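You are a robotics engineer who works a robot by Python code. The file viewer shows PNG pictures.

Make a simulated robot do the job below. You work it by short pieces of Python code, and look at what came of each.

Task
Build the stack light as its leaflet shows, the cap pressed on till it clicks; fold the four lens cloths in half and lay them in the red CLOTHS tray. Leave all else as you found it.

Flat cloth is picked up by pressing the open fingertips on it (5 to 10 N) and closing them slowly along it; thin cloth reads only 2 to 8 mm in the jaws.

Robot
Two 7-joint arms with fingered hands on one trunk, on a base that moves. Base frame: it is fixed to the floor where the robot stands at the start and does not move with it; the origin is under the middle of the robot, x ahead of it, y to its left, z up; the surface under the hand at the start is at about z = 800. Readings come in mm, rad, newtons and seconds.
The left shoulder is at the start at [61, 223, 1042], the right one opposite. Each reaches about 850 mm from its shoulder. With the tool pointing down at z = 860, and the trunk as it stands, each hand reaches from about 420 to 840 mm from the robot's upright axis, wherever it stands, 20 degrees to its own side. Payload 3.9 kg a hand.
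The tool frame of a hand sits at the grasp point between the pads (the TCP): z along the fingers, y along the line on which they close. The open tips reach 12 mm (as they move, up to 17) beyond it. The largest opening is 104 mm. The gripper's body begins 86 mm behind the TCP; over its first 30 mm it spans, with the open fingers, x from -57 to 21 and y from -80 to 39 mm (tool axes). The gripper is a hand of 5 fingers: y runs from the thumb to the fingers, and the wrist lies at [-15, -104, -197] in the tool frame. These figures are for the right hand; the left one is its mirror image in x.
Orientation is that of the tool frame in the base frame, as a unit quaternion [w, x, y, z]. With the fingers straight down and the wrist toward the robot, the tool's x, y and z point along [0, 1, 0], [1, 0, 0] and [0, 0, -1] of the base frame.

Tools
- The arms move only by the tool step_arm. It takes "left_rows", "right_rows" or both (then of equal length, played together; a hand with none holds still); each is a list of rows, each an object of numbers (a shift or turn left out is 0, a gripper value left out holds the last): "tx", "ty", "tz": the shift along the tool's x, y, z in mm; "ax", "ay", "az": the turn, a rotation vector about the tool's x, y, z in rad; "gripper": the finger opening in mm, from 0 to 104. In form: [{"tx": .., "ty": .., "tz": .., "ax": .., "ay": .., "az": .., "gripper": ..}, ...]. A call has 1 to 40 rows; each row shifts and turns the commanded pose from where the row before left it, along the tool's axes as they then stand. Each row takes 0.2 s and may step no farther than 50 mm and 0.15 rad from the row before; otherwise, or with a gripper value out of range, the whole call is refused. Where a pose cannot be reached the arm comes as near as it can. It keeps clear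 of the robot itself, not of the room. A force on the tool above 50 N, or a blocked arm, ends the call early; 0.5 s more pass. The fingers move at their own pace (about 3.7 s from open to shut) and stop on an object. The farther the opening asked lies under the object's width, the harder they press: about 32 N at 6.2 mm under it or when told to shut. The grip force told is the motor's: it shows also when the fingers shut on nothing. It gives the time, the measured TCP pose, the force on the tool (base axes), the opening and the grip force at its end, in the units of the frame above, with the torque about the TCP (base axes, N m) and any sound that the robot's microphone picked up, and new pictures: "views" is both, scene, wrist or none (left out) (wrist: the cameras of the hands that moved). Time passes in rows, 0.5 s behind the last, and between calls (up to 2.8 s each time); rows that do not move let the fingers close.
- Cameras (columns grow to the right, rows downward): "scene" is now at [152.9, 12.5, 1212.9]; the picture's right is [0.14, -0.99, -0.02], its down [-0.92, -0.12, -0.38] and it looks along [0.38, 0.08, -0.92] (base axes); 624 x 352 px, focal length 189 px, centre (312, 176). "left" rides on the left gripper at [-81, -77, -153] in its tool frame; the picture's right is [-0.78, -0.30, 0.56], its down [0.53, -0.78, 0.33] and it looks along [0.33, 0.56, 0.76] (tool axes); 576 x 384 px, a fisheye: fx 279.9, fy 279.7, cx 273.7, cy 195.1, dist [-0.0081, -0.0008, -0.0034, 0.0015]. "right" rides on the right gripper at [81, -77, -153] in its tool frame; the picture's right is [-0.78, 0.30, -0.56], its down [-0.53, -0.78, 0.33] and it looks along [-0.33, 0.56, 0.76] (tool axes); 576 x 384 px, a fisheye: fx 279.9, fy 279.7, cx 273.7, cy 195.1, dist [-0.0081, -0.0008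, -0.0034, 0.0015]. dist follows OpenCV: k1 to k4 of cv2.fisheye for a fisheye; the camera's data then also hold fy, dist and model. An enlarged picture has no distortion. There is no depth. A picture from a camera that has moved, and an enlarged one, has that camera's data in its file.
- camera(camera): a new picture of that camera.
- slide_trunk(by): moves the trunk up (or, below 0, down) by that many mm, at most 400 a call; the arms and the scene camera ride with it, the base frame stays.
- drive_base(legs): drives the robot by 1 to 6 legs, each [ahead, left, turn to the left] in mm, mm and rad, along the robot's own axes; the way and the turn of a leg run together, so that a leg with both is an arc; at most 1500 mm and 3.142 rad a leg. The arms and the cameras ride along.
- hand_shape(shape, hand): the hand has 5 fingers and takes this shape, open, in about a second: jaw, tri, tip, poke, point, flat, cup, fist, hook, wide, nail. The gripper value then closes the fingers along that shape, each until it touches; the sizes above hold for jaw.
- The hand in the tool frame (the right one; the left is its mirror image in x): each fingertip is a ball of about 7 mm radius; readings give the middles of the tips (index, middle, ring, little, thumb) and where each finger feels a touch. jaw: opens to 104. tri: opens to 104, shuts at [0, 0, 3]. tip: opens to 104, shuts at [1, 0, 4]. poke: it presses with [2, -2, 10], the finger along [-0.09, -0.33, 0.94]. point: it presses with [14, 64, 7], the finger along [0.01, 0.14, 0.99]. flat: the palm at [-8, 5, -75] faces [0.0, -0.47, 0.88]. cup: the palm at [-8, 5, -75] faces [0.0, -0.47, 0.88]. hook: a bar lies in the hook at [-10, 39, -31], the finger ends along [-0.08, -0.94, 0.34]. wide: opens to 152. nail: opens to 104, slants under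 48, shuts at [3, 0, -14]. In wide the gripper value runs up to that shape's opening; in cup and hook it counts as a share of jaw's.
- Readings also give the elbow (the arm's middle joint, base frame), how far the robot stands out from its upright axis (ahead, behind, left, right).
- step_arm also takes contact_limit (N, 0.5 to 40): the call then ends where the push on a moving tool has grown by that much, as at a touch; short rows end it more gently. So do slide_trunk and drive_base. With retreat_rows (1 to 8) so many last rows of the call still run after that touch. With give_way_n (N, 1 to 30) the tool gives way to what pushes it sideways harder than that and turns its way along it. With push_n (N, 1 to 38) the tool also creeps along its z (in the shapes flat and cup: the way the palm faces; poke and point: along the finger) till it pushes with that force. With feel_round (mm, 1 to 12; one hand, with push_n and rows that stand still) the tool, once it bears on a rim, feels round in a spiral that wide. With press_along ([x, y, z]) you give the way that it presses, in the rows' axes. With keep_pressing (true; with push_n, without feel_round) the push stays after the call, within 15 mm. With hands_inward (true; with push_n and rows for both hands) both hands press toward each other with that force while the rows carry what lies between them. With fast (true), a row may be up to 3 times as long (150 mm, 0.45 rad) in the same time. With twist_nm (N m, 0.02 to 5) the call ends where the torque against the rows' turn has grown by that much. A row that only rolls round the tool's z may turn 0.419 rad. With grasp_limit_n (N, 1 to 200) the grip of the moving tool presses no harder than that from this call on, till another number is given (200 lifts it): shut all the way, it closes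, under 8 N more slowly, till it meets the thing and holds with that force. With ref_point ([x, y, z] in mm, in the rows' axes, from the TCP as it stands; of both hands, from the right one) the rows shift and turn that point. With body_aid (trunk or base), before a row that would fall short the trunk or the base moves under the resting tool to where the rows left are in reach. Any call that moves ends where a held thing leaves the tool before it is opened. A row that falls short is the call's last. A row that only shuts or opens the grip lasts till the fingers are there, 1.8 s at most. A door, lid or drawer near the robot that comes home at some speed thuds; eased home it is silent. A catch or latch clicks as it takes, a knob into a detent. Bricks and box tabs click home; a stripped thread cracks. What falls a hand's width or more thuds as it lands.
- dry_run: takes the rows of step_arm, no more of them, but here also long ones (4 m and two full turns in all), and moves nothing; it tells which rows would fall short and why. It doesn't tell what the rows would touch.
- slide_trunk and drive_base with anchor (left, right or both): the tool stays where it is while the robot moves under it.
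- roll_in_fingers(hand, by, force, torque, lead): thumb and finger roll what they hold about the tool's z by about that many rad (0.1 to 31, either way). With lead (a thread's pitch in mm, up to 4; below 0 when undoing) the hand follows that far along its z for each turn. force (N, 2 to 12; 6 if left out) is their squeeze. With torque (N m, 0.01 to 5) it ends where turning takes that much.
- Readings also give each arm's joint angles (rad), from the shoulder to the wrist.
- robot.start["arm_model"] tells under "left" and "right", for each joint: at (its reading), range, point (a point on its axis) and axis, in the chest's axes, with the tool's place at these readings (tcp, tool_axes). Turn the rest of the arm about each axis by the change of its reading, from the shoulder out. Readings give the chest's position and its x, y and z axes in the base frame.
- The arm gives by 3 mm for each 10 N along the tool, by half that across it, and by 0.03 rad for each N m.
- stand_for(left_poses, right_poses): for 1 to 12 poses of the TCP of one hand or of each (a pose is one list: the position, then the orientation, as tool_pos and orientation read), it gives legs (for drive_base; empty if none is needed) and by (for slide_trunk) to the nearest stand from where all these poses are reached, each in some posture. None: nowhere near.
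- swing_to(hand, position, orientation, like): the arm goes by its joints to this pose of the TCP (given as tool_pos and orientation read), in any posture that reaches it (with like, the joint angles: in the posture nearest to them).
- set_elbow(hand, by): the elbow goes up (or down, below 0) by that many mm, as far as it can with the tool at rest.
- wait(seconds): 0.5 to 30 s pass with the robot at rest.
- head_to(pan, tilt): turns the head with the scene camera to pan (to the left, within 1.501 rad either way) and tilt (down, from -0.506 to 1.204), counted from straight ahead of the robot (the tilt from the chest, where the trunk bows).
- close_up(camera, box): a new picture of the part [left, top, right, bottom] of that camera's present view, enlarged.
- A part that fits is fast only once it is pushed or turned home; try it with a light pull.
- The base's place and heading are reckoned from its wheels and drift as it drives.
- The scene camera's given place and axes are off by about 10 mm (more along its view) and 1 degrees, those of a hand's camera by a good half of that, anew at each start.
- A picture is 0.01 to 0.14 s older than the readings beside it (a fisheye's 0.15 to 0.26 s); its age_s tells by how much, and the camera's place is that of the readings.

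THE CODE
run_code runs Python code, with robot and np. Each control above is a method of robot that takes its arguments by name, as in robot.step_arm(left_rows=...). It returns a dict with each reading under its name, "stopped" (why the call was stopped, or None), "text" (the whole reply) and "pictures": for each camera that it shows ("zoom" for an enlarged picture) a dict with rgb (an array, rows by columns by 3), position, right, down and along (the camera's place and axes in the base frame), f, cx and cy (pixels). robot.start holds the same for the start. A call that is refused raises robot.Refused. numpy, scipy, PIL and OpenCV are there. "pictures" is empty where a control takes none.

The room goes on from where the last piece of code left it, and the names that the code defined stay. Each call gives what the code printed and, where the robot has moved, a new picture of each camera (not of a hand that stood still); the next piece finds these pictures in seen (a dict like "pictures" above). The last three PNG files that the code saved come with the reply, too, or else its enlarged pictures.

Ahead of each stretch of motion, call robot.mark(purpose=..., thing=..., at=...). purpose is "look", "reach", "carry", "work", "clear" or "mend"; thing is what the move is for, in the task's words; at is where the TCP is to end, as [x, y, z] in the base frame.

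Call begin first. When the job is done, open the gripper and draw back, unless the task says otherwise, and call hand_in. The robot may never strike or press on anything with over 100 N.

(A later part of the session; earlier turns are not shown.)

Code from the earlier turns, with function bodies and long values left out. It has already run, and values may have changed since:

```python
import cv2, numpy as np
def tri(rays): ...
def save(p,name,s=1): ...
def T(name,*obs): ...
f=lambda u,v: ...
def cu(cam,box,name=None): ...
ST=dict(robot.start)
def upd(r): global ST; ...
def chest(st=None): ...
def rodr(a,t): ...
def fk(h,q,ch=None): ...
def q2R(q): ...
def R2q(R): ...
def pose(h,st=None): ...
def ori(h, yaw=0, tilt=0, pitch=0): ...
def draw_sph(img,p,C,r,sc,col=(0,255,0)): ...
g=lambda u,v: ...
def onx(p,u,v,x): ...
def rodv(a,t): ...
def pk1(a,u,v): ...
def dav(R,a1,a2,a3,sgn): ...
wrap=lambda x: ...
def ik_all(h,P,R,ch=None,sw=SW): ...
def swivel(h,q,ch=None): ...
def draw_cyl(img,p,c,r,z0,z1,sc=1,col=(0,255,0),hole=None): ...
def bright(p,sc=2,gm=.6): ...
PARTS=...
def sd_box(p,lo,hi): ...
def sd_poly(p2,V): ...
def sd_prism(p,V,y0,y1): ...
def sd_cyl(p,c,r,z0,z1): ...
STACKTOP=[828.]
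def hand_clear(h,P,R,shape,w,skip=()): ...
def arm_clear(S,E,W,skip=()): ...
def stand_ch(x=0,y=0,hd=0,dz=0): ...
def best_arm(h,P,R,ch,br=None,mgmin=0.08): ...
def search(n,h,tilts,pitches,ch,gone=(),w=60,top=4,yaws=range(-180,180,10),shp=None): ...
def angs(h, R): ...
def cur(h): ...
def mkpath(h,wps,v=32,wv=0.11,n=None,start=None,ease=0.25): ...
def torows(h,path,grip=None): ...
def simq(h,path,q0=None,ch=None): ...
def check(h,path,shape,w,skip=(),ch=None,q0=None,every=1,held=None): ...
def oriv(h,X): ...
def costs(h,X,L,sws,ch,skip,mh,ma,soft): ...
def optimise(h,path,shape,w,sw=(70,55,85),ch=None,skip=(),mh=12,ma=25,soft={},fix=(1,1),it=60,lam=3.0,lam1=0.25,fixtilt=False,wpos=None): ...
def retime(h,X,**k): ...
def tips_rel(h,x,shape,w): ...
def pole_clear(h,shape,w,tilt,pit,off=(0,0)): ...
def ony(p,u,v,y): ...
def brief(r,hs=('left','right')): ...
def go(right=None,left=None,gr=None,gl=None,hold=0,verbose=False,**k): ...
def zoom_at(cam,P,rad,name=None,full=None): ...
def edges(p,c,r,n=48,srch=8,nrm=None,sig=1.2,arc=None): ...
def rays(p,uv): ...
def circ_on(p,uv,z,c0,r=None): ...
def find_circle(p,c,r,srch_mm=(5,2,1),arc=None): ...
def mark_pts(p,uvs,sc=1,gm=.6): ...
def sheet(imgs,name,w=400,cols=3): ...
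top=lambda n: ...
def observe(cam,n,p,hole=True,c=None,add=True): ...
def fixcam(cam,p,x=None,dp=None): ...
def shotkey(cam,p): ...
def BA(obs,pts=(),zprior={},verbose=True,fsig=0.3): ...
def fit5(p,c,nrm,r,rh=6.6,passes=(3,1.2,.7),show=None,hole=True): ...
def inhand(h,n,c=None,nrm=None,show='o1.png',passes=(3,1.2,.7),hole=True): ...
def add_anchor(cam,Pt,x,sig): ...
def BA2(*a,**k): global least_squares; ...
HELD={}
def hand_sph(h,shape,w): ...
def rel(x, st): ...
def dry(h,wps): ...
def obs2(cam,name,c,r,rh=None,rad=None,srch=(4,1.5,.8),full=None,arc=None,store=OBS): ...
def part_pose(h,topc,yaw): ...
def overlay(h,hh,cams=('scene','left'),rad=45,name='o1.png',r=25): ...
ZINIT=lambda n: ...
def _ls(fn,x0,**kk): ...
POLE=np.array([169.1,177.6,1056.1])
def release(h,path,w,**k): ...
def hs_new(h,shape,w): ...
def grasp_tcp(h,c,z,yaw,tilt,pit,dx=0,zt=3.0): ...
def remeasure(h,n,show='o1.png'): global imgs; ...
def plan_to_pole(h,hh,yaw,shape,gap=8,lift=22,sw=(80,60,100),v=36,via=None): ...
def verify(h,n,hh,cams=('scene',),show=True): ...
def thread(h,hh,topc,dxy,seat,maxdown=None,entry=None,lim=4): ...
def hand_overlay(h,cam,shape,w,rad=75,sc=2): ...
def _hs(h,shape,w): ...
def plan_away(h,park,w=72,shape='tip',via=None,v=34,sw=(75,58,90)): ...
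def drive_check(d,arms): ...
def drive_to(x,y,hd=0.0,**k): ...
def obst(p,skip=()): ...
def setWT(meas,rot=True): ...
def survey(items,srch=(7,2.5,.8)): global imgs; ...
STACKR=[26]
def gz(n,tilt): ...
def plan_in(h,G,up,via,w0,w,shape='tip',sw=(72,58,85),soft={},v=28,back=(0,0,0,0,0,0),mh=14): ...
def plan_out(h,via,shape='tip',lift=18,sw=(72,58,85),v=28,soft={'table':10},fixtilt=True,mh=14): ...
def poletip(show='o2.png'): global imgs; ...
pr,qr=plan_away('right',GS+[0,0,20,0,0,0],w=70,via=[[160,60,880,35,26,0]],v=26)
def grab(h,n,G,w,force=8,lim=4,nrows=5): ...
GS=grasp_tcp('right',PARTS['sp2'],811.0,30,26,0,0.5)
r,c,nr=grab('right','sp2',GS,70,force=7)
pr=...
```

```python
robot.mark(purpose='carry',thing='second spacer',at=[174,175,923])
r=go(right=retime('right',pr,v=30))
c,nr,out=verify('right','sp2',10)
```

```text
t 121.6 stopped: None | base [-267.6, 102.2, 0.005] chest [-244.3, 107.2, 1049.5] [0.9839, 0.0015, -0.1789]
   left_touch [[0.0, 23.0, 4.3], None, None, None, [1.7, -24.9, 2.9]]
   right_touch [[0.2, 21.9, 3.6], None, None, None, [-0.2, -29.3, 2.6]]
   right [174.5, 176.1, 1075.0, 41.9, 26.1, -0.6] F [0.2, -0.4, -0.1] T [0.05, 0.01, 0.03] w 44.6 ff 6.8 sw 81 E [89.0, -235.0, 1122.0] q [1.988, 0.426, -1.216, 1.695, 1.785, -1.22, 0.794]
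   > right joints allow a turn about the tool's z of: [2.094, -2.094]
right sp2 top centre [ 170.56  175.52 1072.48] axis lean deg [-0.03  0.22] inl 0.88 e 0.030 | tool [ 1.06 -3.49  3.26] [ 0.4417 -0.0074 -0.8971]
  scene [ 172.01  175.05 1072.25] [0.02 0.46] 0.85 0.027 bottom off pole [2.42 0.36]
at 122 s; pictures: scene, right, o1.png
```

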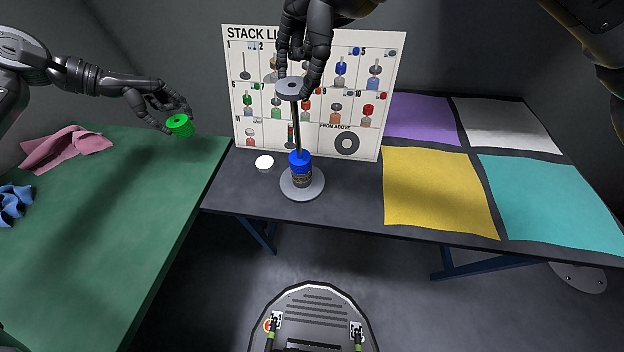

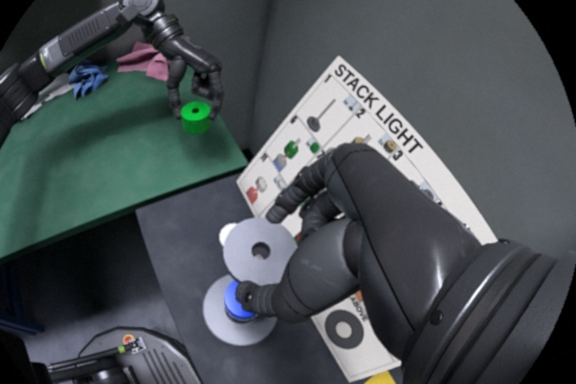

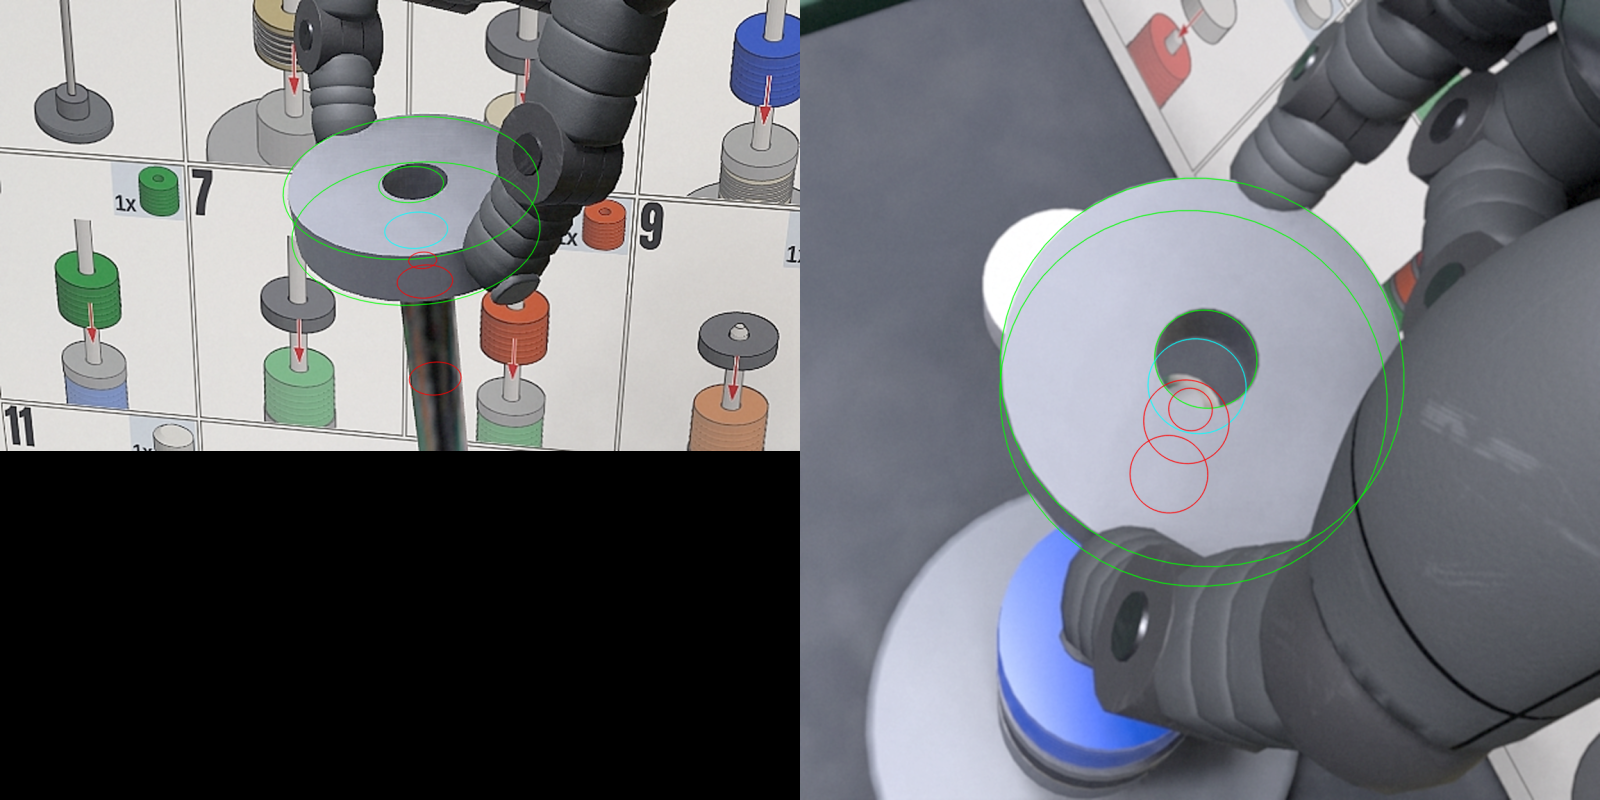

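```python
r=thread('right',10,c,(-2.1,-0.5),910)
c,nr=inhand('right','sp2')
```

```text
t 123.1 stopped: None | base [-267.6, 102.2, 0.005] chest [-244.4, 107.1, 1049.5] [0.9839, 0.0015, -0.1788]
   left_touch [[-0.9, 23.0, 4.2], None, None, None, [1.1, -24.9, 2.8]]
   right_touch [[-0.2, 22.3, 4.1], None, None, None, [-0.9, -29.3, 3.6]]
   right [172.1, 174.9, 1054.1, 41.9, 26.1, -0.6] F [0.0, -0.3, -0.1] T [0.04, -0.01, 0.03] w 44.6 ff 6.8 sw 81 E [90.0, -241.0, 1110.0] q [1.95, 0.445, -1.232, 1.745, 1.751, -1.19, 0.812]
   > right joints allow a turn about the tool's z of: [2.269, -2.094]
t 125.5 stopped: None | base [-267.6, 102.2, 0.005] chest [-244.3, 107.1, 1049.1] [0.9838, 0.0015, -0.1792]
   left_touch [[0.4, 23.1, 4.5], None, None, None, [1.3, -25.3, 2.8]]
   right_touch [[-0.2, 22.0, 3.8], None, None, None, [-1.0, -30.0, 2.2]]
   right [172.2, 176.2, 922.4, 41.9, 26.1, -0.6] F [0.2, -0.8, 0.0] T [0.06, 0.02, 0.03] w 44.4 ff 6.6 sw 83 E [90.0, -258.0, 1040.0] q [1.728, 0.504, -1.375, 1.899, 1.501, -0.995, 0.848]
   > right joints allow a turn about the tool's z of: [2.967, -2.967]
right sp2 top centre [168.24 175.33 920.26] axis lean deg [0.22 0.1 ] inl 0.77 e 0.035 | tool [ 1.03 -3.57  2.93] [ 0.4377 -0.0057 -0.8991]
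at 125 s; pictures: scene, right, o1.png
```

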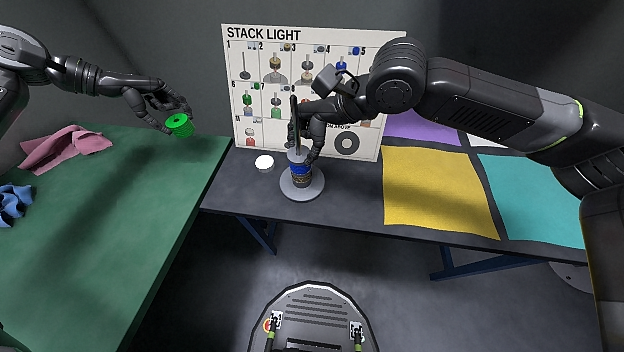

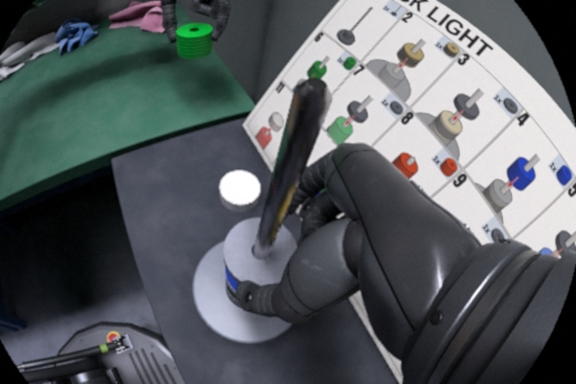

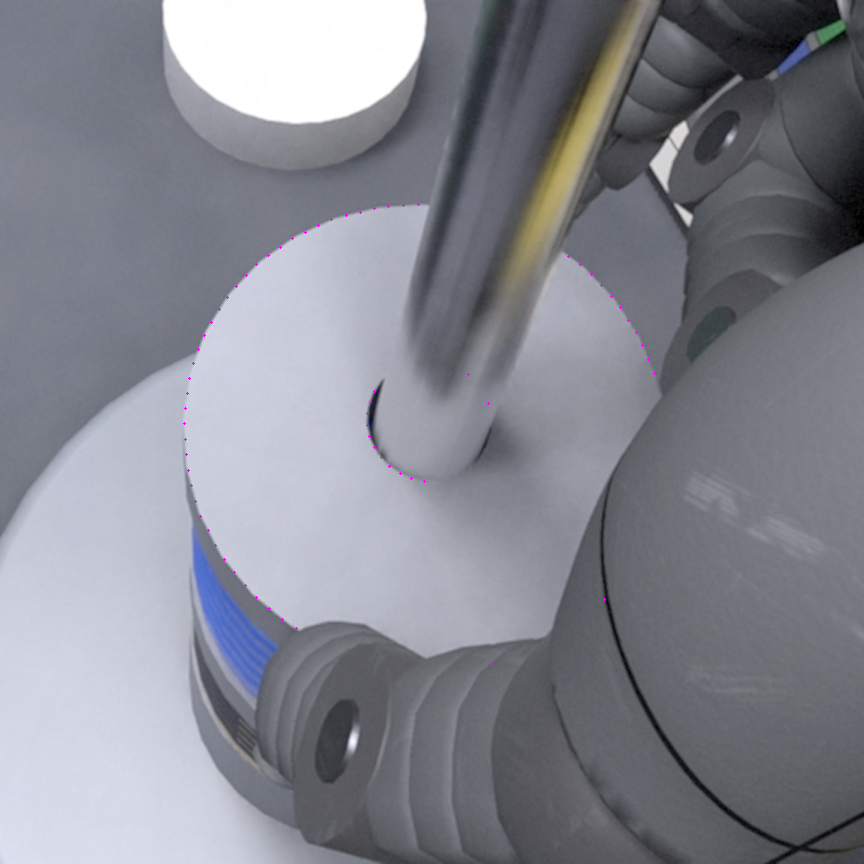

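```python
HELD.pop('right'); STACKTOP[0]=920.; STACKR[0]=26
PARK_R=np.array([215,-110,905,42,25,0.])
pr,qr=plan_away('right',PARK_R,w=70,via=[[200,20,920,42,25,0]])
robot.mark(purpose='clear',thing='second spacer',at=PARK_R[:3].tolist())
r=release('right',pr,70)
ct=poletip(None); print(ct-POLE); POLE[:2]=ct[:2]
c,nr=inhand('left','green',show=None)
pl=plan_to_pole('left',34,-42,'tip',lift=0,via=[[205,380,1030,-37,27,3.5]])
```

```text
0 [172, 176, 922, 42, 26, -1] base:6 pole:10 | sw 83 arm table:90 pole:102 pole:102 | j4 0.62
2 [191, 156, 931, 42, 26, -1] base:16 pole:35 | sw 82 arm table:93 pole:124 pole:124 | j4 0.67
4 [217, 102, 938, 42, 26, -1] leaf:41 gus:51 | sw 80 arm table:94 shelf:117 shelf:117 | j4 0.72
6 [226, 40, 934, 42, 26, 0] leaf:32 gus:49 | sw 78 arm table:88 shelf:104 shelf:104 | j4 0.73
8 [224, -23, 924, 42, 25, 0] leaf:31 gus:61 | sw 78 arm table:84 shelf:112 shelf:112 | j4 0.72
10 [218, -82, 911, 42, 25, 0] leaf:44 foot:98 | sw 79 arm table:91 shelf:125 shelf:125 | j4 0.73
12 [215, -110, 905, 42, 25, 0] leaf:61 table:94 | sw 79 arm table:99 shelf:132 shelf:132 | j4 0.75
every row is in reach
t 129.4 stopped: None | base [-267.6, 102.2, 0.005] chest [-245.1, 105.8, 1049.9] [0.9841, 0.0017, -0.1777]
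   left_touch [[0.3, 23.2, 3.9], None, None, None, [0.5, -25.0, 3.5]]
   right [214.1, -110.8, 904.7, 41.7, 25.1, 0.0] F [-0.2, -0.4, -0.1] T [0.08, -0.04, -0.01] w 70.6 ff 0.0 sw 79 E [-55.0, -407.0, 1017.0] q [1.527, 1.14, -1.176, 1.773, 1.977, -1.159, -0.019]
   > right joints allow a turn about the tool's z of: [3.316, -1.571]
scene p [ 169.4  174.6 1056.1] r 2.98 n 45 e 0.04
[-0.13818727  0.03162016  0.        ]
left green top centre [228.01 476.78 935.11] axis lean deg [-1.53  1.16] inl 1.00 e 0.023 | tool [-4.45 -0.41 -5.2 ] [-0.4532  0.0431 -0.8904]
0 [229, 478, 929, -32, 27, 4] leaf:83 green:101 | sw 72 arm green:82 green:155 green:195 | j6 0.67
2 [224, 461, 951, -33, 27, 4] leaf:82 green:123 | sw 70 arm green:86 green:158 green:195 | j6 0.63
4 [214, 421, 996, -35, 27, 4] leaf:95 gus:139 | sw 65 arm green:96 green:165 green:195 | j6 0.57
6 [203, 372, 1035, -37, 27, 3] leaf:110 gus:141 | sw 61 arm green:108 green:174 green:195 | j6 0.52
8 [195, 315, 1068, -40, 27, 3] pole:112 leaf:134 | sw 58 arm green:124 green:187 green:195 | j6 0.49
10 [186, 254, 1093, -42, 27, 2] pole:52 base:149 | sw 58 arm green:142 green:192 green:195 | j6 0.49
12 [175, 195, 1105, -42, 27, 2] pole:22 base:158 | sw 60 arm green:155 green:195 green:195 | j6 0.54
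14 [171, 175, 1091, -42, 27, 2] pole:15 base:144 | sw 62 arm green:146 green:194 green:195 | j6 0.58
every row is in reach
at 129 s; pictures: scene, right, 286_zoom.png, 288_zoom.png
```

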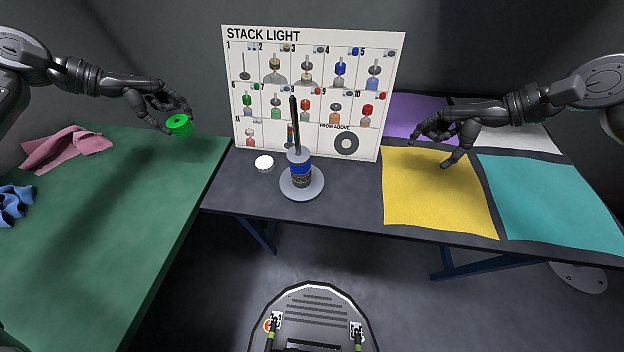

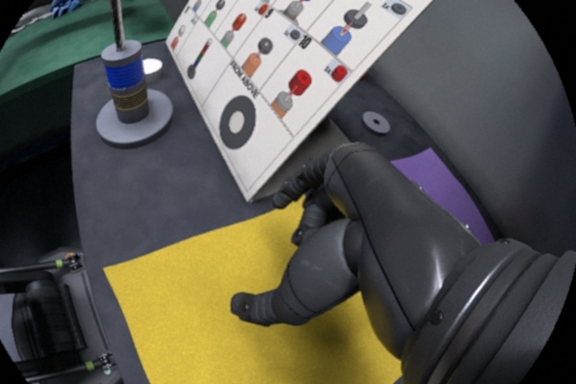

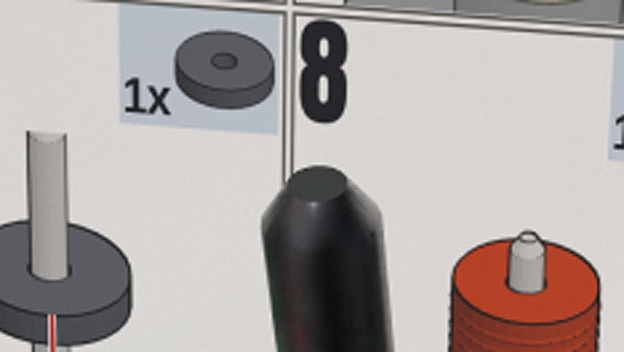

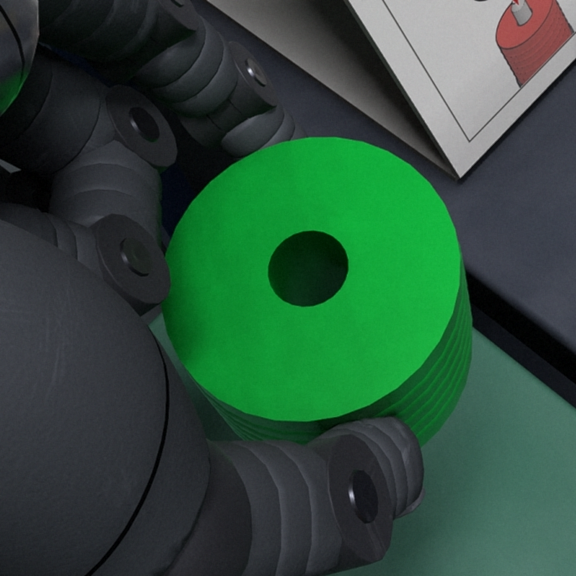

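```python
HOFF={'left':np.array([-1.3,-0.4]),'right':np.array([-1.3,0.3])}
def addoff(h,p):
    p=p.copy(); p[:,:2]+=np.linspace(0,1,len(p))[:,None]*HOFF[h]; return p
robot.mark(purpose='carry',thing='green lens',at=[170,175,947])
r=go(left=addoff('left',pl))
c,nr,out=verify('left','green',34)
```

```text
t 133.3 stopped: None | base [-267.6, 102.2, 0.005] chest [-244.3, 104.6, 1049.1] [0.9838, 0.0019, -0.1792]
   left_touch [[-0.2, 22.6, 3.4], None, None, None, [1.2, -25.1, 2.8]]
   left [170.1, 174.3, 1091.2, -41.9, 27.1, 2.6] F [0.7, -0.2, -0.7] T [-0.03, 0.08, -0.07] w 43.7 ff 7.9 sw 62 E [46.0, 536.0, 1065.0] q [1.787, 0.731, -0.892, 1.819, 1.864, -1.421, 0.613]
   > left joints allow a turn about the tool's z of: [1.92, -2.618]
left green top centre [ 168.89  173.41 1097.34] axis lean deg [0.03 0.29] inl 0.98 e 0.029 | tool [-4.32 -0.27 -4.96] [-0.452   0.0421 -0.891 ]
  scene [ 169.7   173.64 1097.89] [0.08 0.12] 0.98 0.028 bottom off pole [ 0.2  -1.07]
at 133 s; pictures: scene, left, o1.png
```

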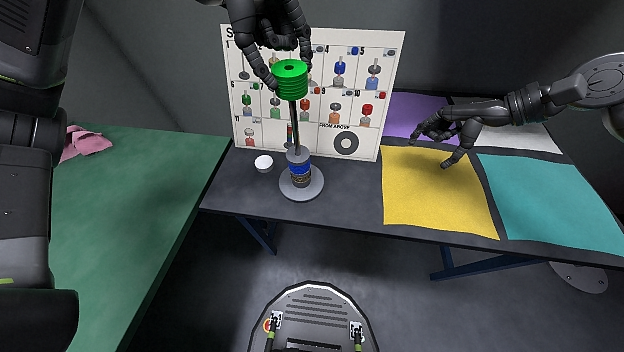

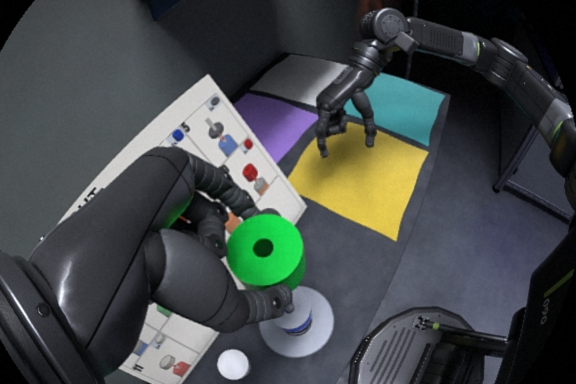

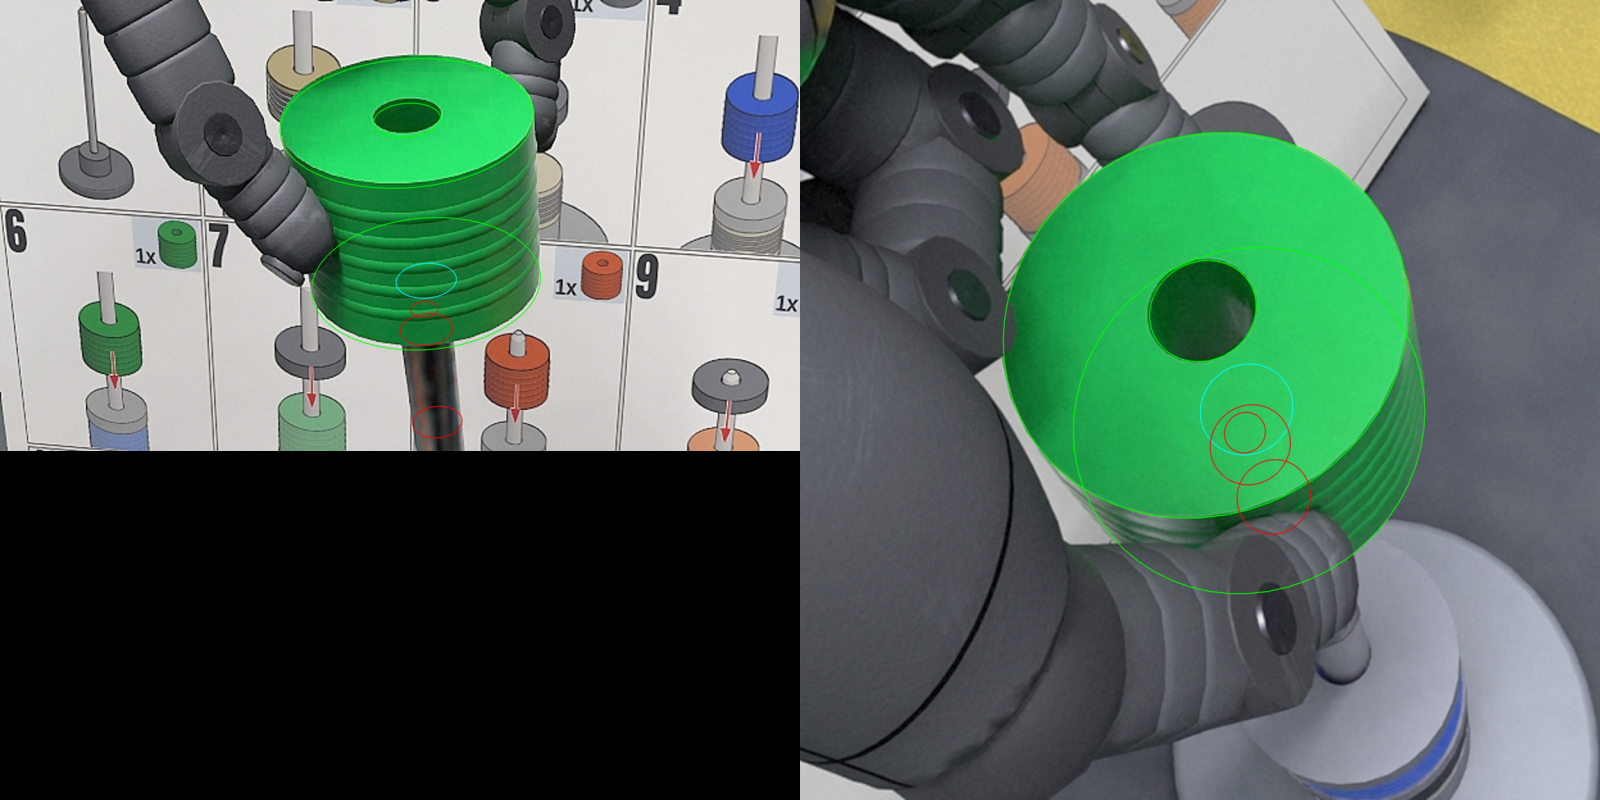

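```python
r=thread('left',34,c+[0,0,.3],(-0.2,0.9),920)
c,nr=inhand('left','green')
```

```text
t 134.8 stopped: None | base [-267.6, 102.2, 0.005] chest [-244.3, 104.5, 1049.1] [0.9838, 0.0019, -0.1792]
   left_touch [[-0.1, 24.0, 3.6], None, None, None, [0.5, -24.9, 3.2]]
   left [169.6, 176.2, 1069.2, -41.9, 27.1, 2.6] F [1.0, -1.1, -0.8] T [-0.02, 0.08, -0.07] w 43.5 ff 7.8 sw 63 E [41.0, 543.0, 1051.0] q [1.733, 0.759, -0.895, 1.866, 1.843, -1.388, 0.604]
   > left joints allow a turn about the tool's z of: [1.92, -2.618]
t 137.0 stopped: None | base [-267.6, 102.2, 0.005] chest [-244.4, 104.6, 1049.0] [0.9838, 0.0019, -0.1793]
   left_touch [[0.7, 23.2, 3.8], None, None, None, [0.1, -24.9, 2.5]]
   left [169.7, 176.1, 947.7, -42.0, 27.2, 2.6] F [0.1, -1.6, -0.4] T [0.05, 0.04, -0.02] w 43.5 ff 8.1 sw 69 E [12.0, 567.0, 990.0] q [1.466, 0.864, -0.977, 2.028, 1.682, -1.173, 0.527]
   > left joints allow a turn about the tool's z of: [2.967, -3.142]
left green top centre [168.61 175.05 954.11] axis lean deg [0.21 0.21] inl 0.96 e 0.025 | tool [-4.52 -0.14 -5.01] [-0.4514  0.0456 -0.8912]
at 137 s; pictures: scene, left, o1.png
```

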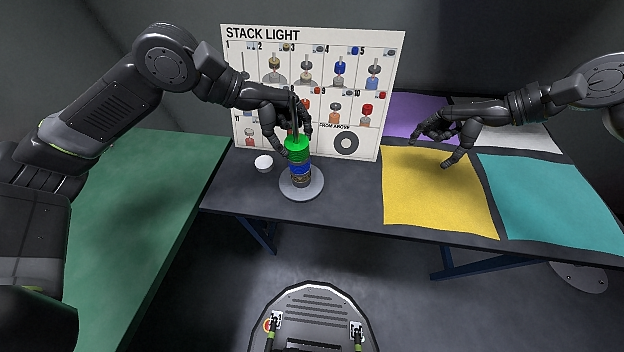

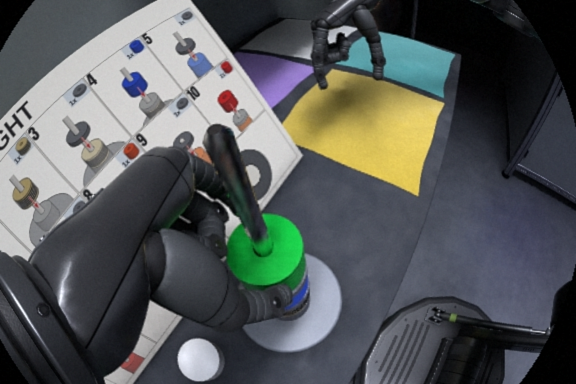

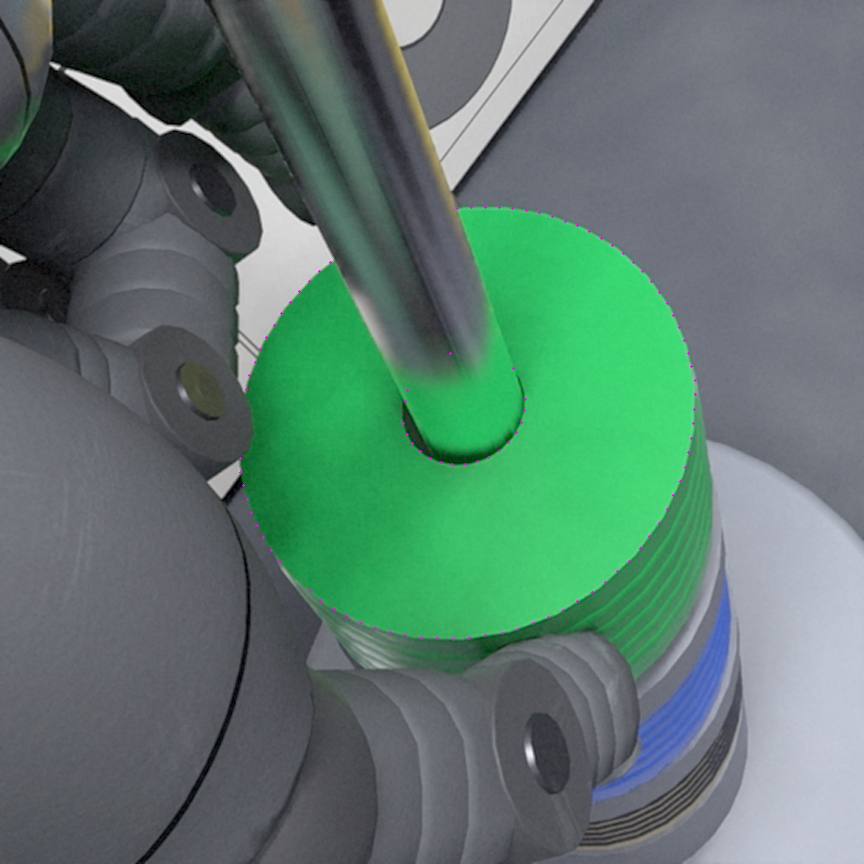

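```python
HELD.pop('left'); STACKTOP[0]=954.; STACKR[0]=25
PARK_L=np.array([240,465,915,-42,26,1.])
pl,ql=plan_away('left',PARK_L,w=68,via=[[205,330,945,-42,26,2]],sw=(68,55,85))
drive_check((236,5),{'left':(PARK_L,ql,'tip'),'right':(cur('right'),ST['right_joint angles'],'tip')})
```

```text
0 [170, 176, 948, -42, 27, 3] base:8 pole:11 | sw 69 arm green:48 pole:119 pole:119 | j4 0.49
2 [187, 193, 955, -42, 27, 3] base:14 pole:35 | sw 68 arm green:54 pole:138 pole:138 | j4 0.57
4 [216, 241, 962, -42, 27, 2] base:53 leaf:56 | sw 66 arm green:64 green:145 leaf:166 | j4 0.71
6 [232, 299, 957, -42, 27, 2] leaf:39 gus:48 | sw 66 arm green:70 green:145 leaf:161 | j6 0.67
8 [239, 357, 945, -42, 27, 2] leaf:27 gus:52 | sw 66 arm green:73 green:145 leaf:175 | j6 0.62
10 [240, 415, 930, -42, 26, 1] leaf:31 gus:85 | sw 67 arm green:77 green:145 green:193 | j6 0.55
12 [240, 457, 917, -42, 26, 1] leaf:46 green:106 | sw 68 arm green:81 green:146 green:193 | j6 0.50
13 [240, 465, 915, -42, 26, 1] leaf:52 green:104 | sw 68 arm green:82 green:146 green:193 | j6 0.49
every row is in reach
left [240. 465. 915.] leaf:50 arm green:146 E [-63. 618. 998.] | right [ 214. -112.  905.] leaf:62 arm shelf:134 E [ -55. -410. 1020.]
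left [279. 466. 915.] leaf:43 arm green:146 E [-24. 619. 998.] | right [ 254. -111.  905.] leaf:46 arm shelf:107 E [ -16. -409. 1020.]
left [319. 467. 915.] leaf:50 arm green:146 E [ 15. 620. 998.] | right [ 293. -110.  905.] leaf:45 arm shelf:87 E [  24. -408. 1020.]
left [358. 468. 915.] leaf:64 arm green:146 E [ 55. 621. 998.] | right [ 332. -110.  905.] leaf:54 arm shelf:78 E [  63. -407. 1020.]
left [397. 468. 915.] leaf:80 arm green:146 E [ 94. 621. 998.] | right [ 372. -109.  905.] leaf:69 arm shelf:77 E [ 102. -406. 1020.]
left [437. 469. 915.] leaf:102 arm green:146 E [133. 622. 998.] | right [ 411. -108.  905.] shelf:71 arm shelf:77 E [ 142. -406. 1020.]
left [476. 470. 915.] wall:107 arm base:141 E [173. 623. 998.] | right [ 450. -107.  905.] shelf:71 arm shelf:77 E [ 181. -405. 1020.]
at 137 s; pictures: scene
```

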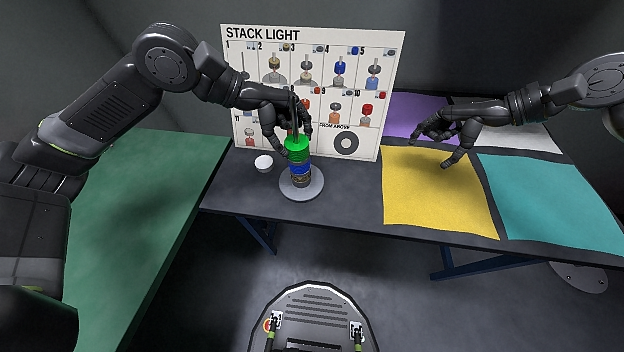

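```python
robot.mark(purpose='clear',thing='green lens',at=PARK_L[:3].tolist())
r=release('left',pl,68)
robot.mark(purpose='reach',thing='third spacer',at=[528,24,812])
r=drive_to(-32,108,ST['robot x, y, heading'][2])
m=survey([('right','sp3'),('right','red'),('right','orange'),('left','sp4'),('left','orange'),('scene','cap')]); setWT(m)
```

```text
t 142.0 stopped: None | base [-267.6, 102.2, 0.005] chest [-244.5, 105.6, 1049.1] [0.9838, 0.0018, -0.1791]
   left [239.9, 464.9, 917.3, -41.7, 25.9, 0.8] F [0.6, -0.4, -0.9] T [-0.06, 0.06, -0.06] w 67.6 ff 0.1 sw 66 E [-63.0, 619.0, 995.0] q [1.339, 1.134, -0.808, 1.346, 2.005, -1.527, -0.375]
   > left joints allow a turn about the tool's z of: [0.873, -2.967]
t 144.5 stopped: None | base [-31.3, 106.5, -0.003] chest [-9.4, 108.2, 1049.1] [0.9839, -0.0041, -0.1788]
   left [477.0, 464.6, 917.6, -42.2, 25.9, 0.9] F [0.3, -0.2, -0.6] T [-0.05, 0.04, -0.04] w 67.6 ff 0.2 sw 66 E [175.0, 621.0, 995.0] q [1.339, 1.134, -0.808, 1.346, 2.005, -1.527, -0.375]
   right [448.1, -111.2, 904.9, 41.4, 25.1, -0.0] F [0.5, -0.8, -0.2] T [0.12, 0.05, 0.07] w 70.6 ff 0.0 sw 80 E [177.0, -407.0, 1021.0] q [1.562, 1.145, -1.218, 1.773, 1.993, -1.147, -0.024]
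   > stands out: [590.0, 430.0, 580.0, 580.0]
right sp3 [527.5  19.7 810. ] r 25.97 n 48 e 0.03
right red [609.5 162.6 834. ] r 24.96 n 48 e 0.04
right orange [511.8 215.7 834. ] r 24.91 n 48 e 0.04
left sp4 [587.3 342.2 810. ] r 25.94 n 48 e 0.02
left orange [512.2 216.6 834. ] r 24.97 n 48 e 0.03
scene cap [216.6 284.6 818. ] r 24.90 n 45 e 0.03
drift -0.46 [ 2.8 -6.6] res {'sp3': np.float64(0.5), 'red': np.float64(0.2), 'orange': np.float64(0.2), 'sp4': np.float64(0.8), 'cap': np.float64(0.5)}
at 144 s; pictures: scene, right, left, o1.png
```

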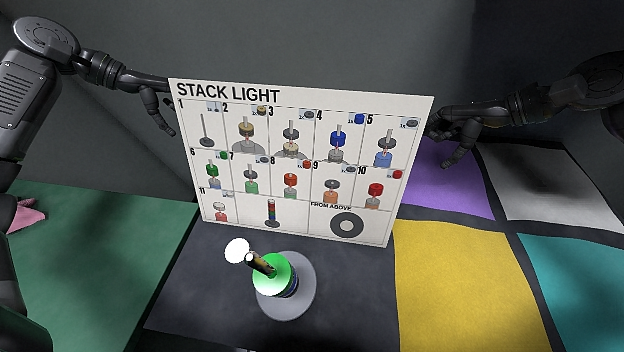

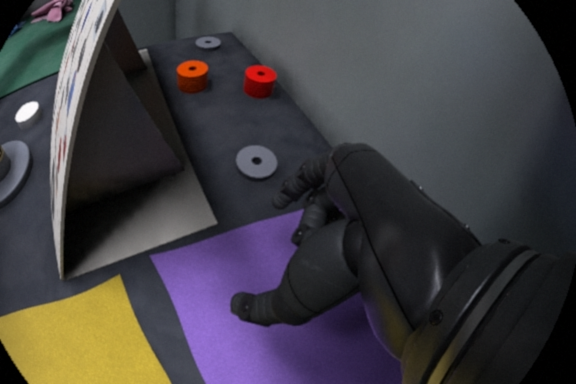

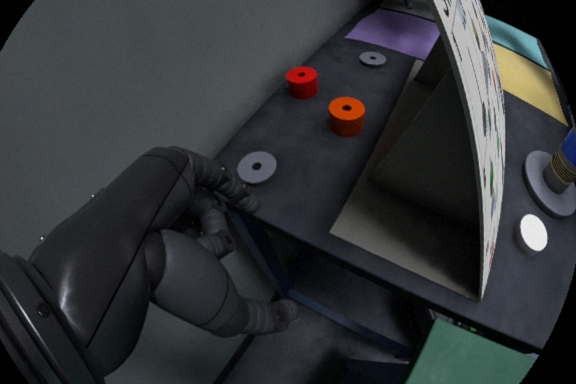

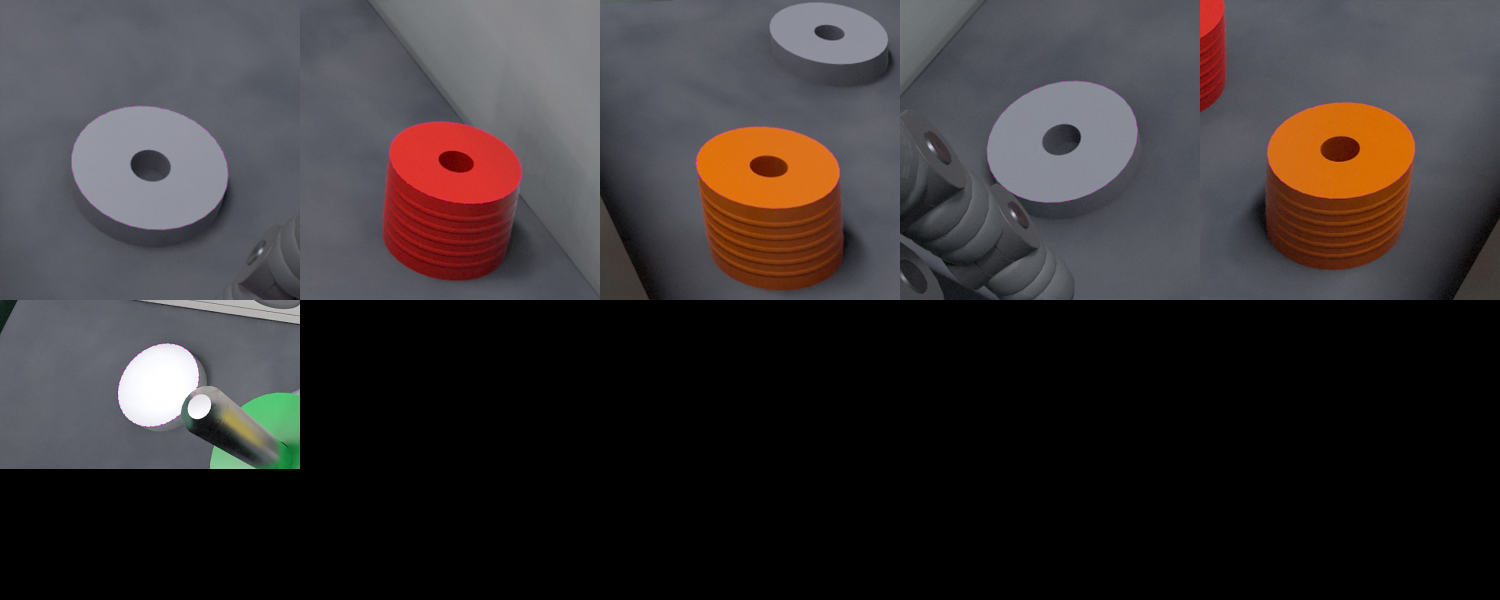

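```python
GS=grasp_tcp('right',PARTS['sp3'],812.0,41,26,0,0.5)
pr,gr=plan_in('right',GS,20,[[500,-35,865,41,26,0]],70,70)
for x in search('orange','left',(26,),(0,),chest(),(),w=66,yaws=range(-75,-20,5),top=5,shp='tip'): print('  orange',x[1:])
GO=grasp_tcp('left',PARTS['orange'],826.5,-52,26,1)
pl,gl_=plan_in('left',GO,24,[[510,380,885,-48,27,1],[512,290,860,-52,27,1]],68,67,sw=(66,52,80))
```

```text
0 [448, -111, 905, 41, 25, 0] shelf:71 table:94 | sw 80 arm table:77 shelf:78 shelf:57 | j4 0.74
2 [462, -92, 893, 42, 26, 0] table:82 leaf:84 | sw 80 arm table:72 shelf:91 shelf:64 | j4 0.78
4 [485, -57, 872, 42, 26, 0] leaf:49 sp3:56 | sw 80 arm table:65 shelf:113 shelf:76 | j4 0.85
6 [508, -21, 852, 42, 27, 0] leaf:26 sp3:31 | sw 80 arm table:59 wall:108 shelf:75 | j4 0.94
8 [526, 12, 835, 41, 26, 0] sp3:17 table:24 | sw 80 arm table:56 wall:93 shelf:75 | j4 1.01
9 [529, 19, 832, 41, 26, 0] sp3:17 table:21 | sw 80 arm table:56 wall:90 shelf:76 | j4 1.02
down
0 [529, 19, 832, 41, 26, 0] sp3:17 table:21 | sw 80 arm table:56 wall:90 shelf:76 | j4 1.02
1 [529, 19, 822, 41, 26, 0] sp3:10 table:11 | sw 80 arm table:51 wall:90 shelf:80 | j4 1.03
2 [529, 19, 812, 41, 26, 0] table:1 sp3:7 | sw 80 arm table:47 wall:90 shelf:85 | j4 1.03
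every row is in reach
  orange (-65, 26, 0, 30, 'red', 27, 'leaf', 70)
  orange (-60, 26, 0, 29, 'foot', 26, 'leaf', 60)
  orange (-55, 26, 0, 27, 'foot', 26, 'leaf', 70)
  orange (-50, 26, 0, 24, 'foot', 24, 'leaf', 70)
  orange (-70, 26, 0, 26, 'red', 23, 'leaf', 80)
0 [477, 465, 918, -42, 26, 1] wall:108 table:112 | sw 66 arm green:80 base:141 base:141 | j6 0.48
2 [484, 445, 912, -43, 27, 0] leaf:96 wall:99 | sw 66 arm green:76 green:138 base:141 | j6 0.48
4 [498, 401, 900, -46, 29, 0] leaf:61 wall:80 | sw 65 arm green:69 wall:125 wall:125 | j6 0.49
6 [510, 355, 887, -49, 30, -1] leaf:31 wall:64 | sw 64 arm green:62 wall:100 wall:100 | j6 0.51
8 [518, 307, 874, -51, 31, -1] leaf:26 orange:46 | sw 64 arm green:54 leaf:74 leaf:74 | j6 0.56
10 [519, 258, 861, -52, 29, 0] orange:17 leaf:25 | sw 64 arm leaf:35 leaf:45 leaf:43 | j6 0.64
12 [515, 223, 852, -52, 27, 1] orange:12 leaf:19 | sw 65 arm leaf:17 leaf:24 leaf:19 | j6 0.72
13 [514, 216, 850, -52, 26, 1] orange:12 leaf:17 | sw 65 arm leaf:14 leaf:21 leaf:15 | j6 0.74
down
0 [514, 216, 850, -52, 26, 1] orange:12 leaf:17 | sw 65 arm leaf:14 leaf:21 leaf:15 | j6 0.74
1 [514, 216, 838, -52, 26, 1] orange:7 leaf:24 | sw 65 arm leaf:15 leaf:24 leaf:18 | j6 0.75
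2 [514, 216, 826, -52, 26, 1] orange:6 table:15 | sw 65 arm leaf:17 leaf:27 leaf:21 | j6 0.77
every row is in reach
at 144 s; pictures: scene
```

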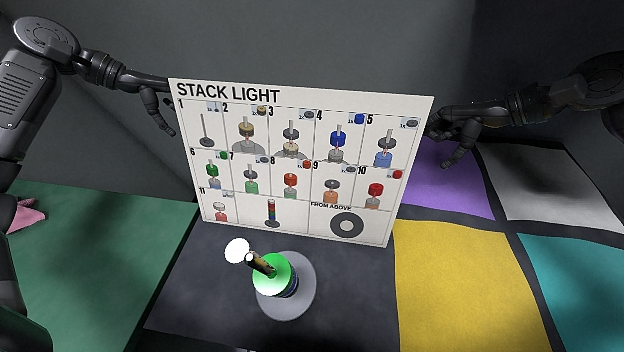

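```python
for yaw,tilt,pit in((-52,30,-3),(-56,31,-3),(-60,32,-4),(-56,34,-4)):
    x=grasp_tcp('left',PARTS['orange'],850,yaw,tilt,pit);R=ori('left',*x[3:]); c_=hand_clear('left',x[:3],R,'tip',67,('orange',)); a=best_arm('left',x[:3],R,chest())
    print(yaw,tilt,pit,{k:round(c_[k]) for k in sorted(c_,key=c_.get)[:3]},a and (round(a[0]),a[1],a[2]))
GO=grasp_tcp('left',PARTS['orange'],827,-56,31,-3)
pl,gl_=plan_in('left',GO,22,[[510,380,885,-50,30,-2],[514,290,860,-55,31,-3]],68,67,sw=(66,52,80))
```

```text
-52 30 -3 {'leaf': 31, 'table': 37, 'red': 40} (23, 'leaf', 70)
-56 31 -3 {'table': 37, 'leaf': 38, 'red': 41} (24, 'leaf', 60)
-60 32 -4 {'table': 36, 'red': 39, 'leaf': 46} (24, 'leaf', 70)
-56 34 -4 {'table': 37, 'red': 40, 'leaf': 47} (27, 'leaf', 70)
0 [477, 465, 918, -42, 26, 1] wall:108 table:112 | sw 66 arm green:80 base:141 base:141 | j6 0.48
2 [482, 444, 914, -44, 27, 0] leaf:96 wall:100 | sw 66 arm green:77 green:139 base:141 | j6 0.47
4 [494, 399, 905, -47, 29, -1] leaf:60 wall:84 | sw 65 arm green:71 wall:126 wall:126 | j6 0.47
6 [503, 351, 895, -50, 31, -2] leaf:30 wall:69 | sw 64 arm green:65 leaf:100 wall:101 | j6 0.48
8 [510, 304, 882, -52, 32, -3] leaf:26 orange:47 | sw 64 arm green:58 leaf:69 leaf:69 | j6 0.51
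10 [513, 256, 866, -54, 31, -3] orange:19 leaf:32 | sw 64 arm leaf:31 leaf:44 leaf:40 | j6 0.56
12 [514, 222, 852, -56, 31, -3] orange:9 leaf:37 | sw 64 arm leaf:16 leaf:27 leaf:25 | j6 0.60
13 [514, 216, 849, -56, 31, -3] orange:12 table:36 | sw 64 arm leaf:14 leaf:24 leaf:21 | j6 0.61
down
0 [514, 216, 849, -56, 31, -3] orange:12 table:36 | sw 64 arm leaf:14 leaf:24 leaf:21 | j6 0.61
1 [514, 216, 838, -56, 31, -3] orange:7 table:25 | sw 64 arm leaf:14 leaf:27 leaf:23 | j6 0.62
2 [514, 216, 827, -56, 31, -3] orange:6 table:14 | sw 64 arm leaf:15 leaf:29 leaf:25 | j6 0.63
every row is in reach
at 144 s; pictures: scene
```

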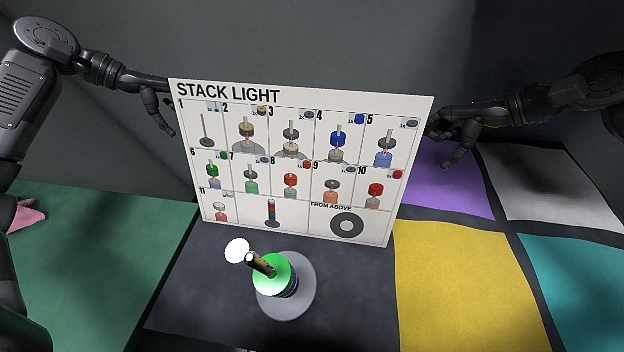

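```python
def same_n(h,p,n): return mkpath(h,p[1:],start=p[0],n=n)
n=max(len(pr),len(pl))-1
robot.mark(purpose='reach',thing='third spacer and orange lens',at=GS[:3].round().tolist())
r=go(right=same_n('right',pr,n),left=same_n('left',pl,n),gr=70,gl=67)
cs=remeasure('right','sp3','o1.png'); co=remeasure('left','orange','o2.png')
```

```text
t 148.0 stopped: None | base [-31.3, 106.5, -0.003] chest [-8.1, 107.8, 1049.4] [0.9837, -0.004, -0.1797]
   right [530.4, 19.3, 832.0, 41.1, 26.1, -0.1] F [-0.3, -0.4, 0.0] T [0.06, -0.04, -0.01] w 70.6 ff 0.0 sw 80 E [281.0, -316.0, 987.0] q [1.515, 0.714, -1.33, 1.496, 1.799, -0.976, 0.072]
   left [514.3, 216.1, 848.8, -55.9, 31.2, -2.8] F [0.6, -0.6, -0.3] T [0.01, 0.09, -0.07] w 67.6 ff 0.0 sw 63 E [293.0, 501.0, 949.0] q [1.365, 0.6, -0.974, 1.306, 1.817, -1.41, -0.185]
   > left joints allow a turn about the tool's z of: [1.047, -2.618]
   > right joints allow a turn about the tool's z of: [2.618, -1.396]
right sp3 [528.2  20.  810. ] r 25.94 n 41 e 0.03 hole [528.3  19.9] 6.65 e 0.01
moved by [0.8 0.2]
left orange [512.6 216.8 834. ] r 24.84 n 48 e 0.04 hole [512.6 216.8] 6.64 e 0.01
moved by [0.5 0.6]
at 148 s; pictures: scene, right, left, o1.png, o2.png
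```

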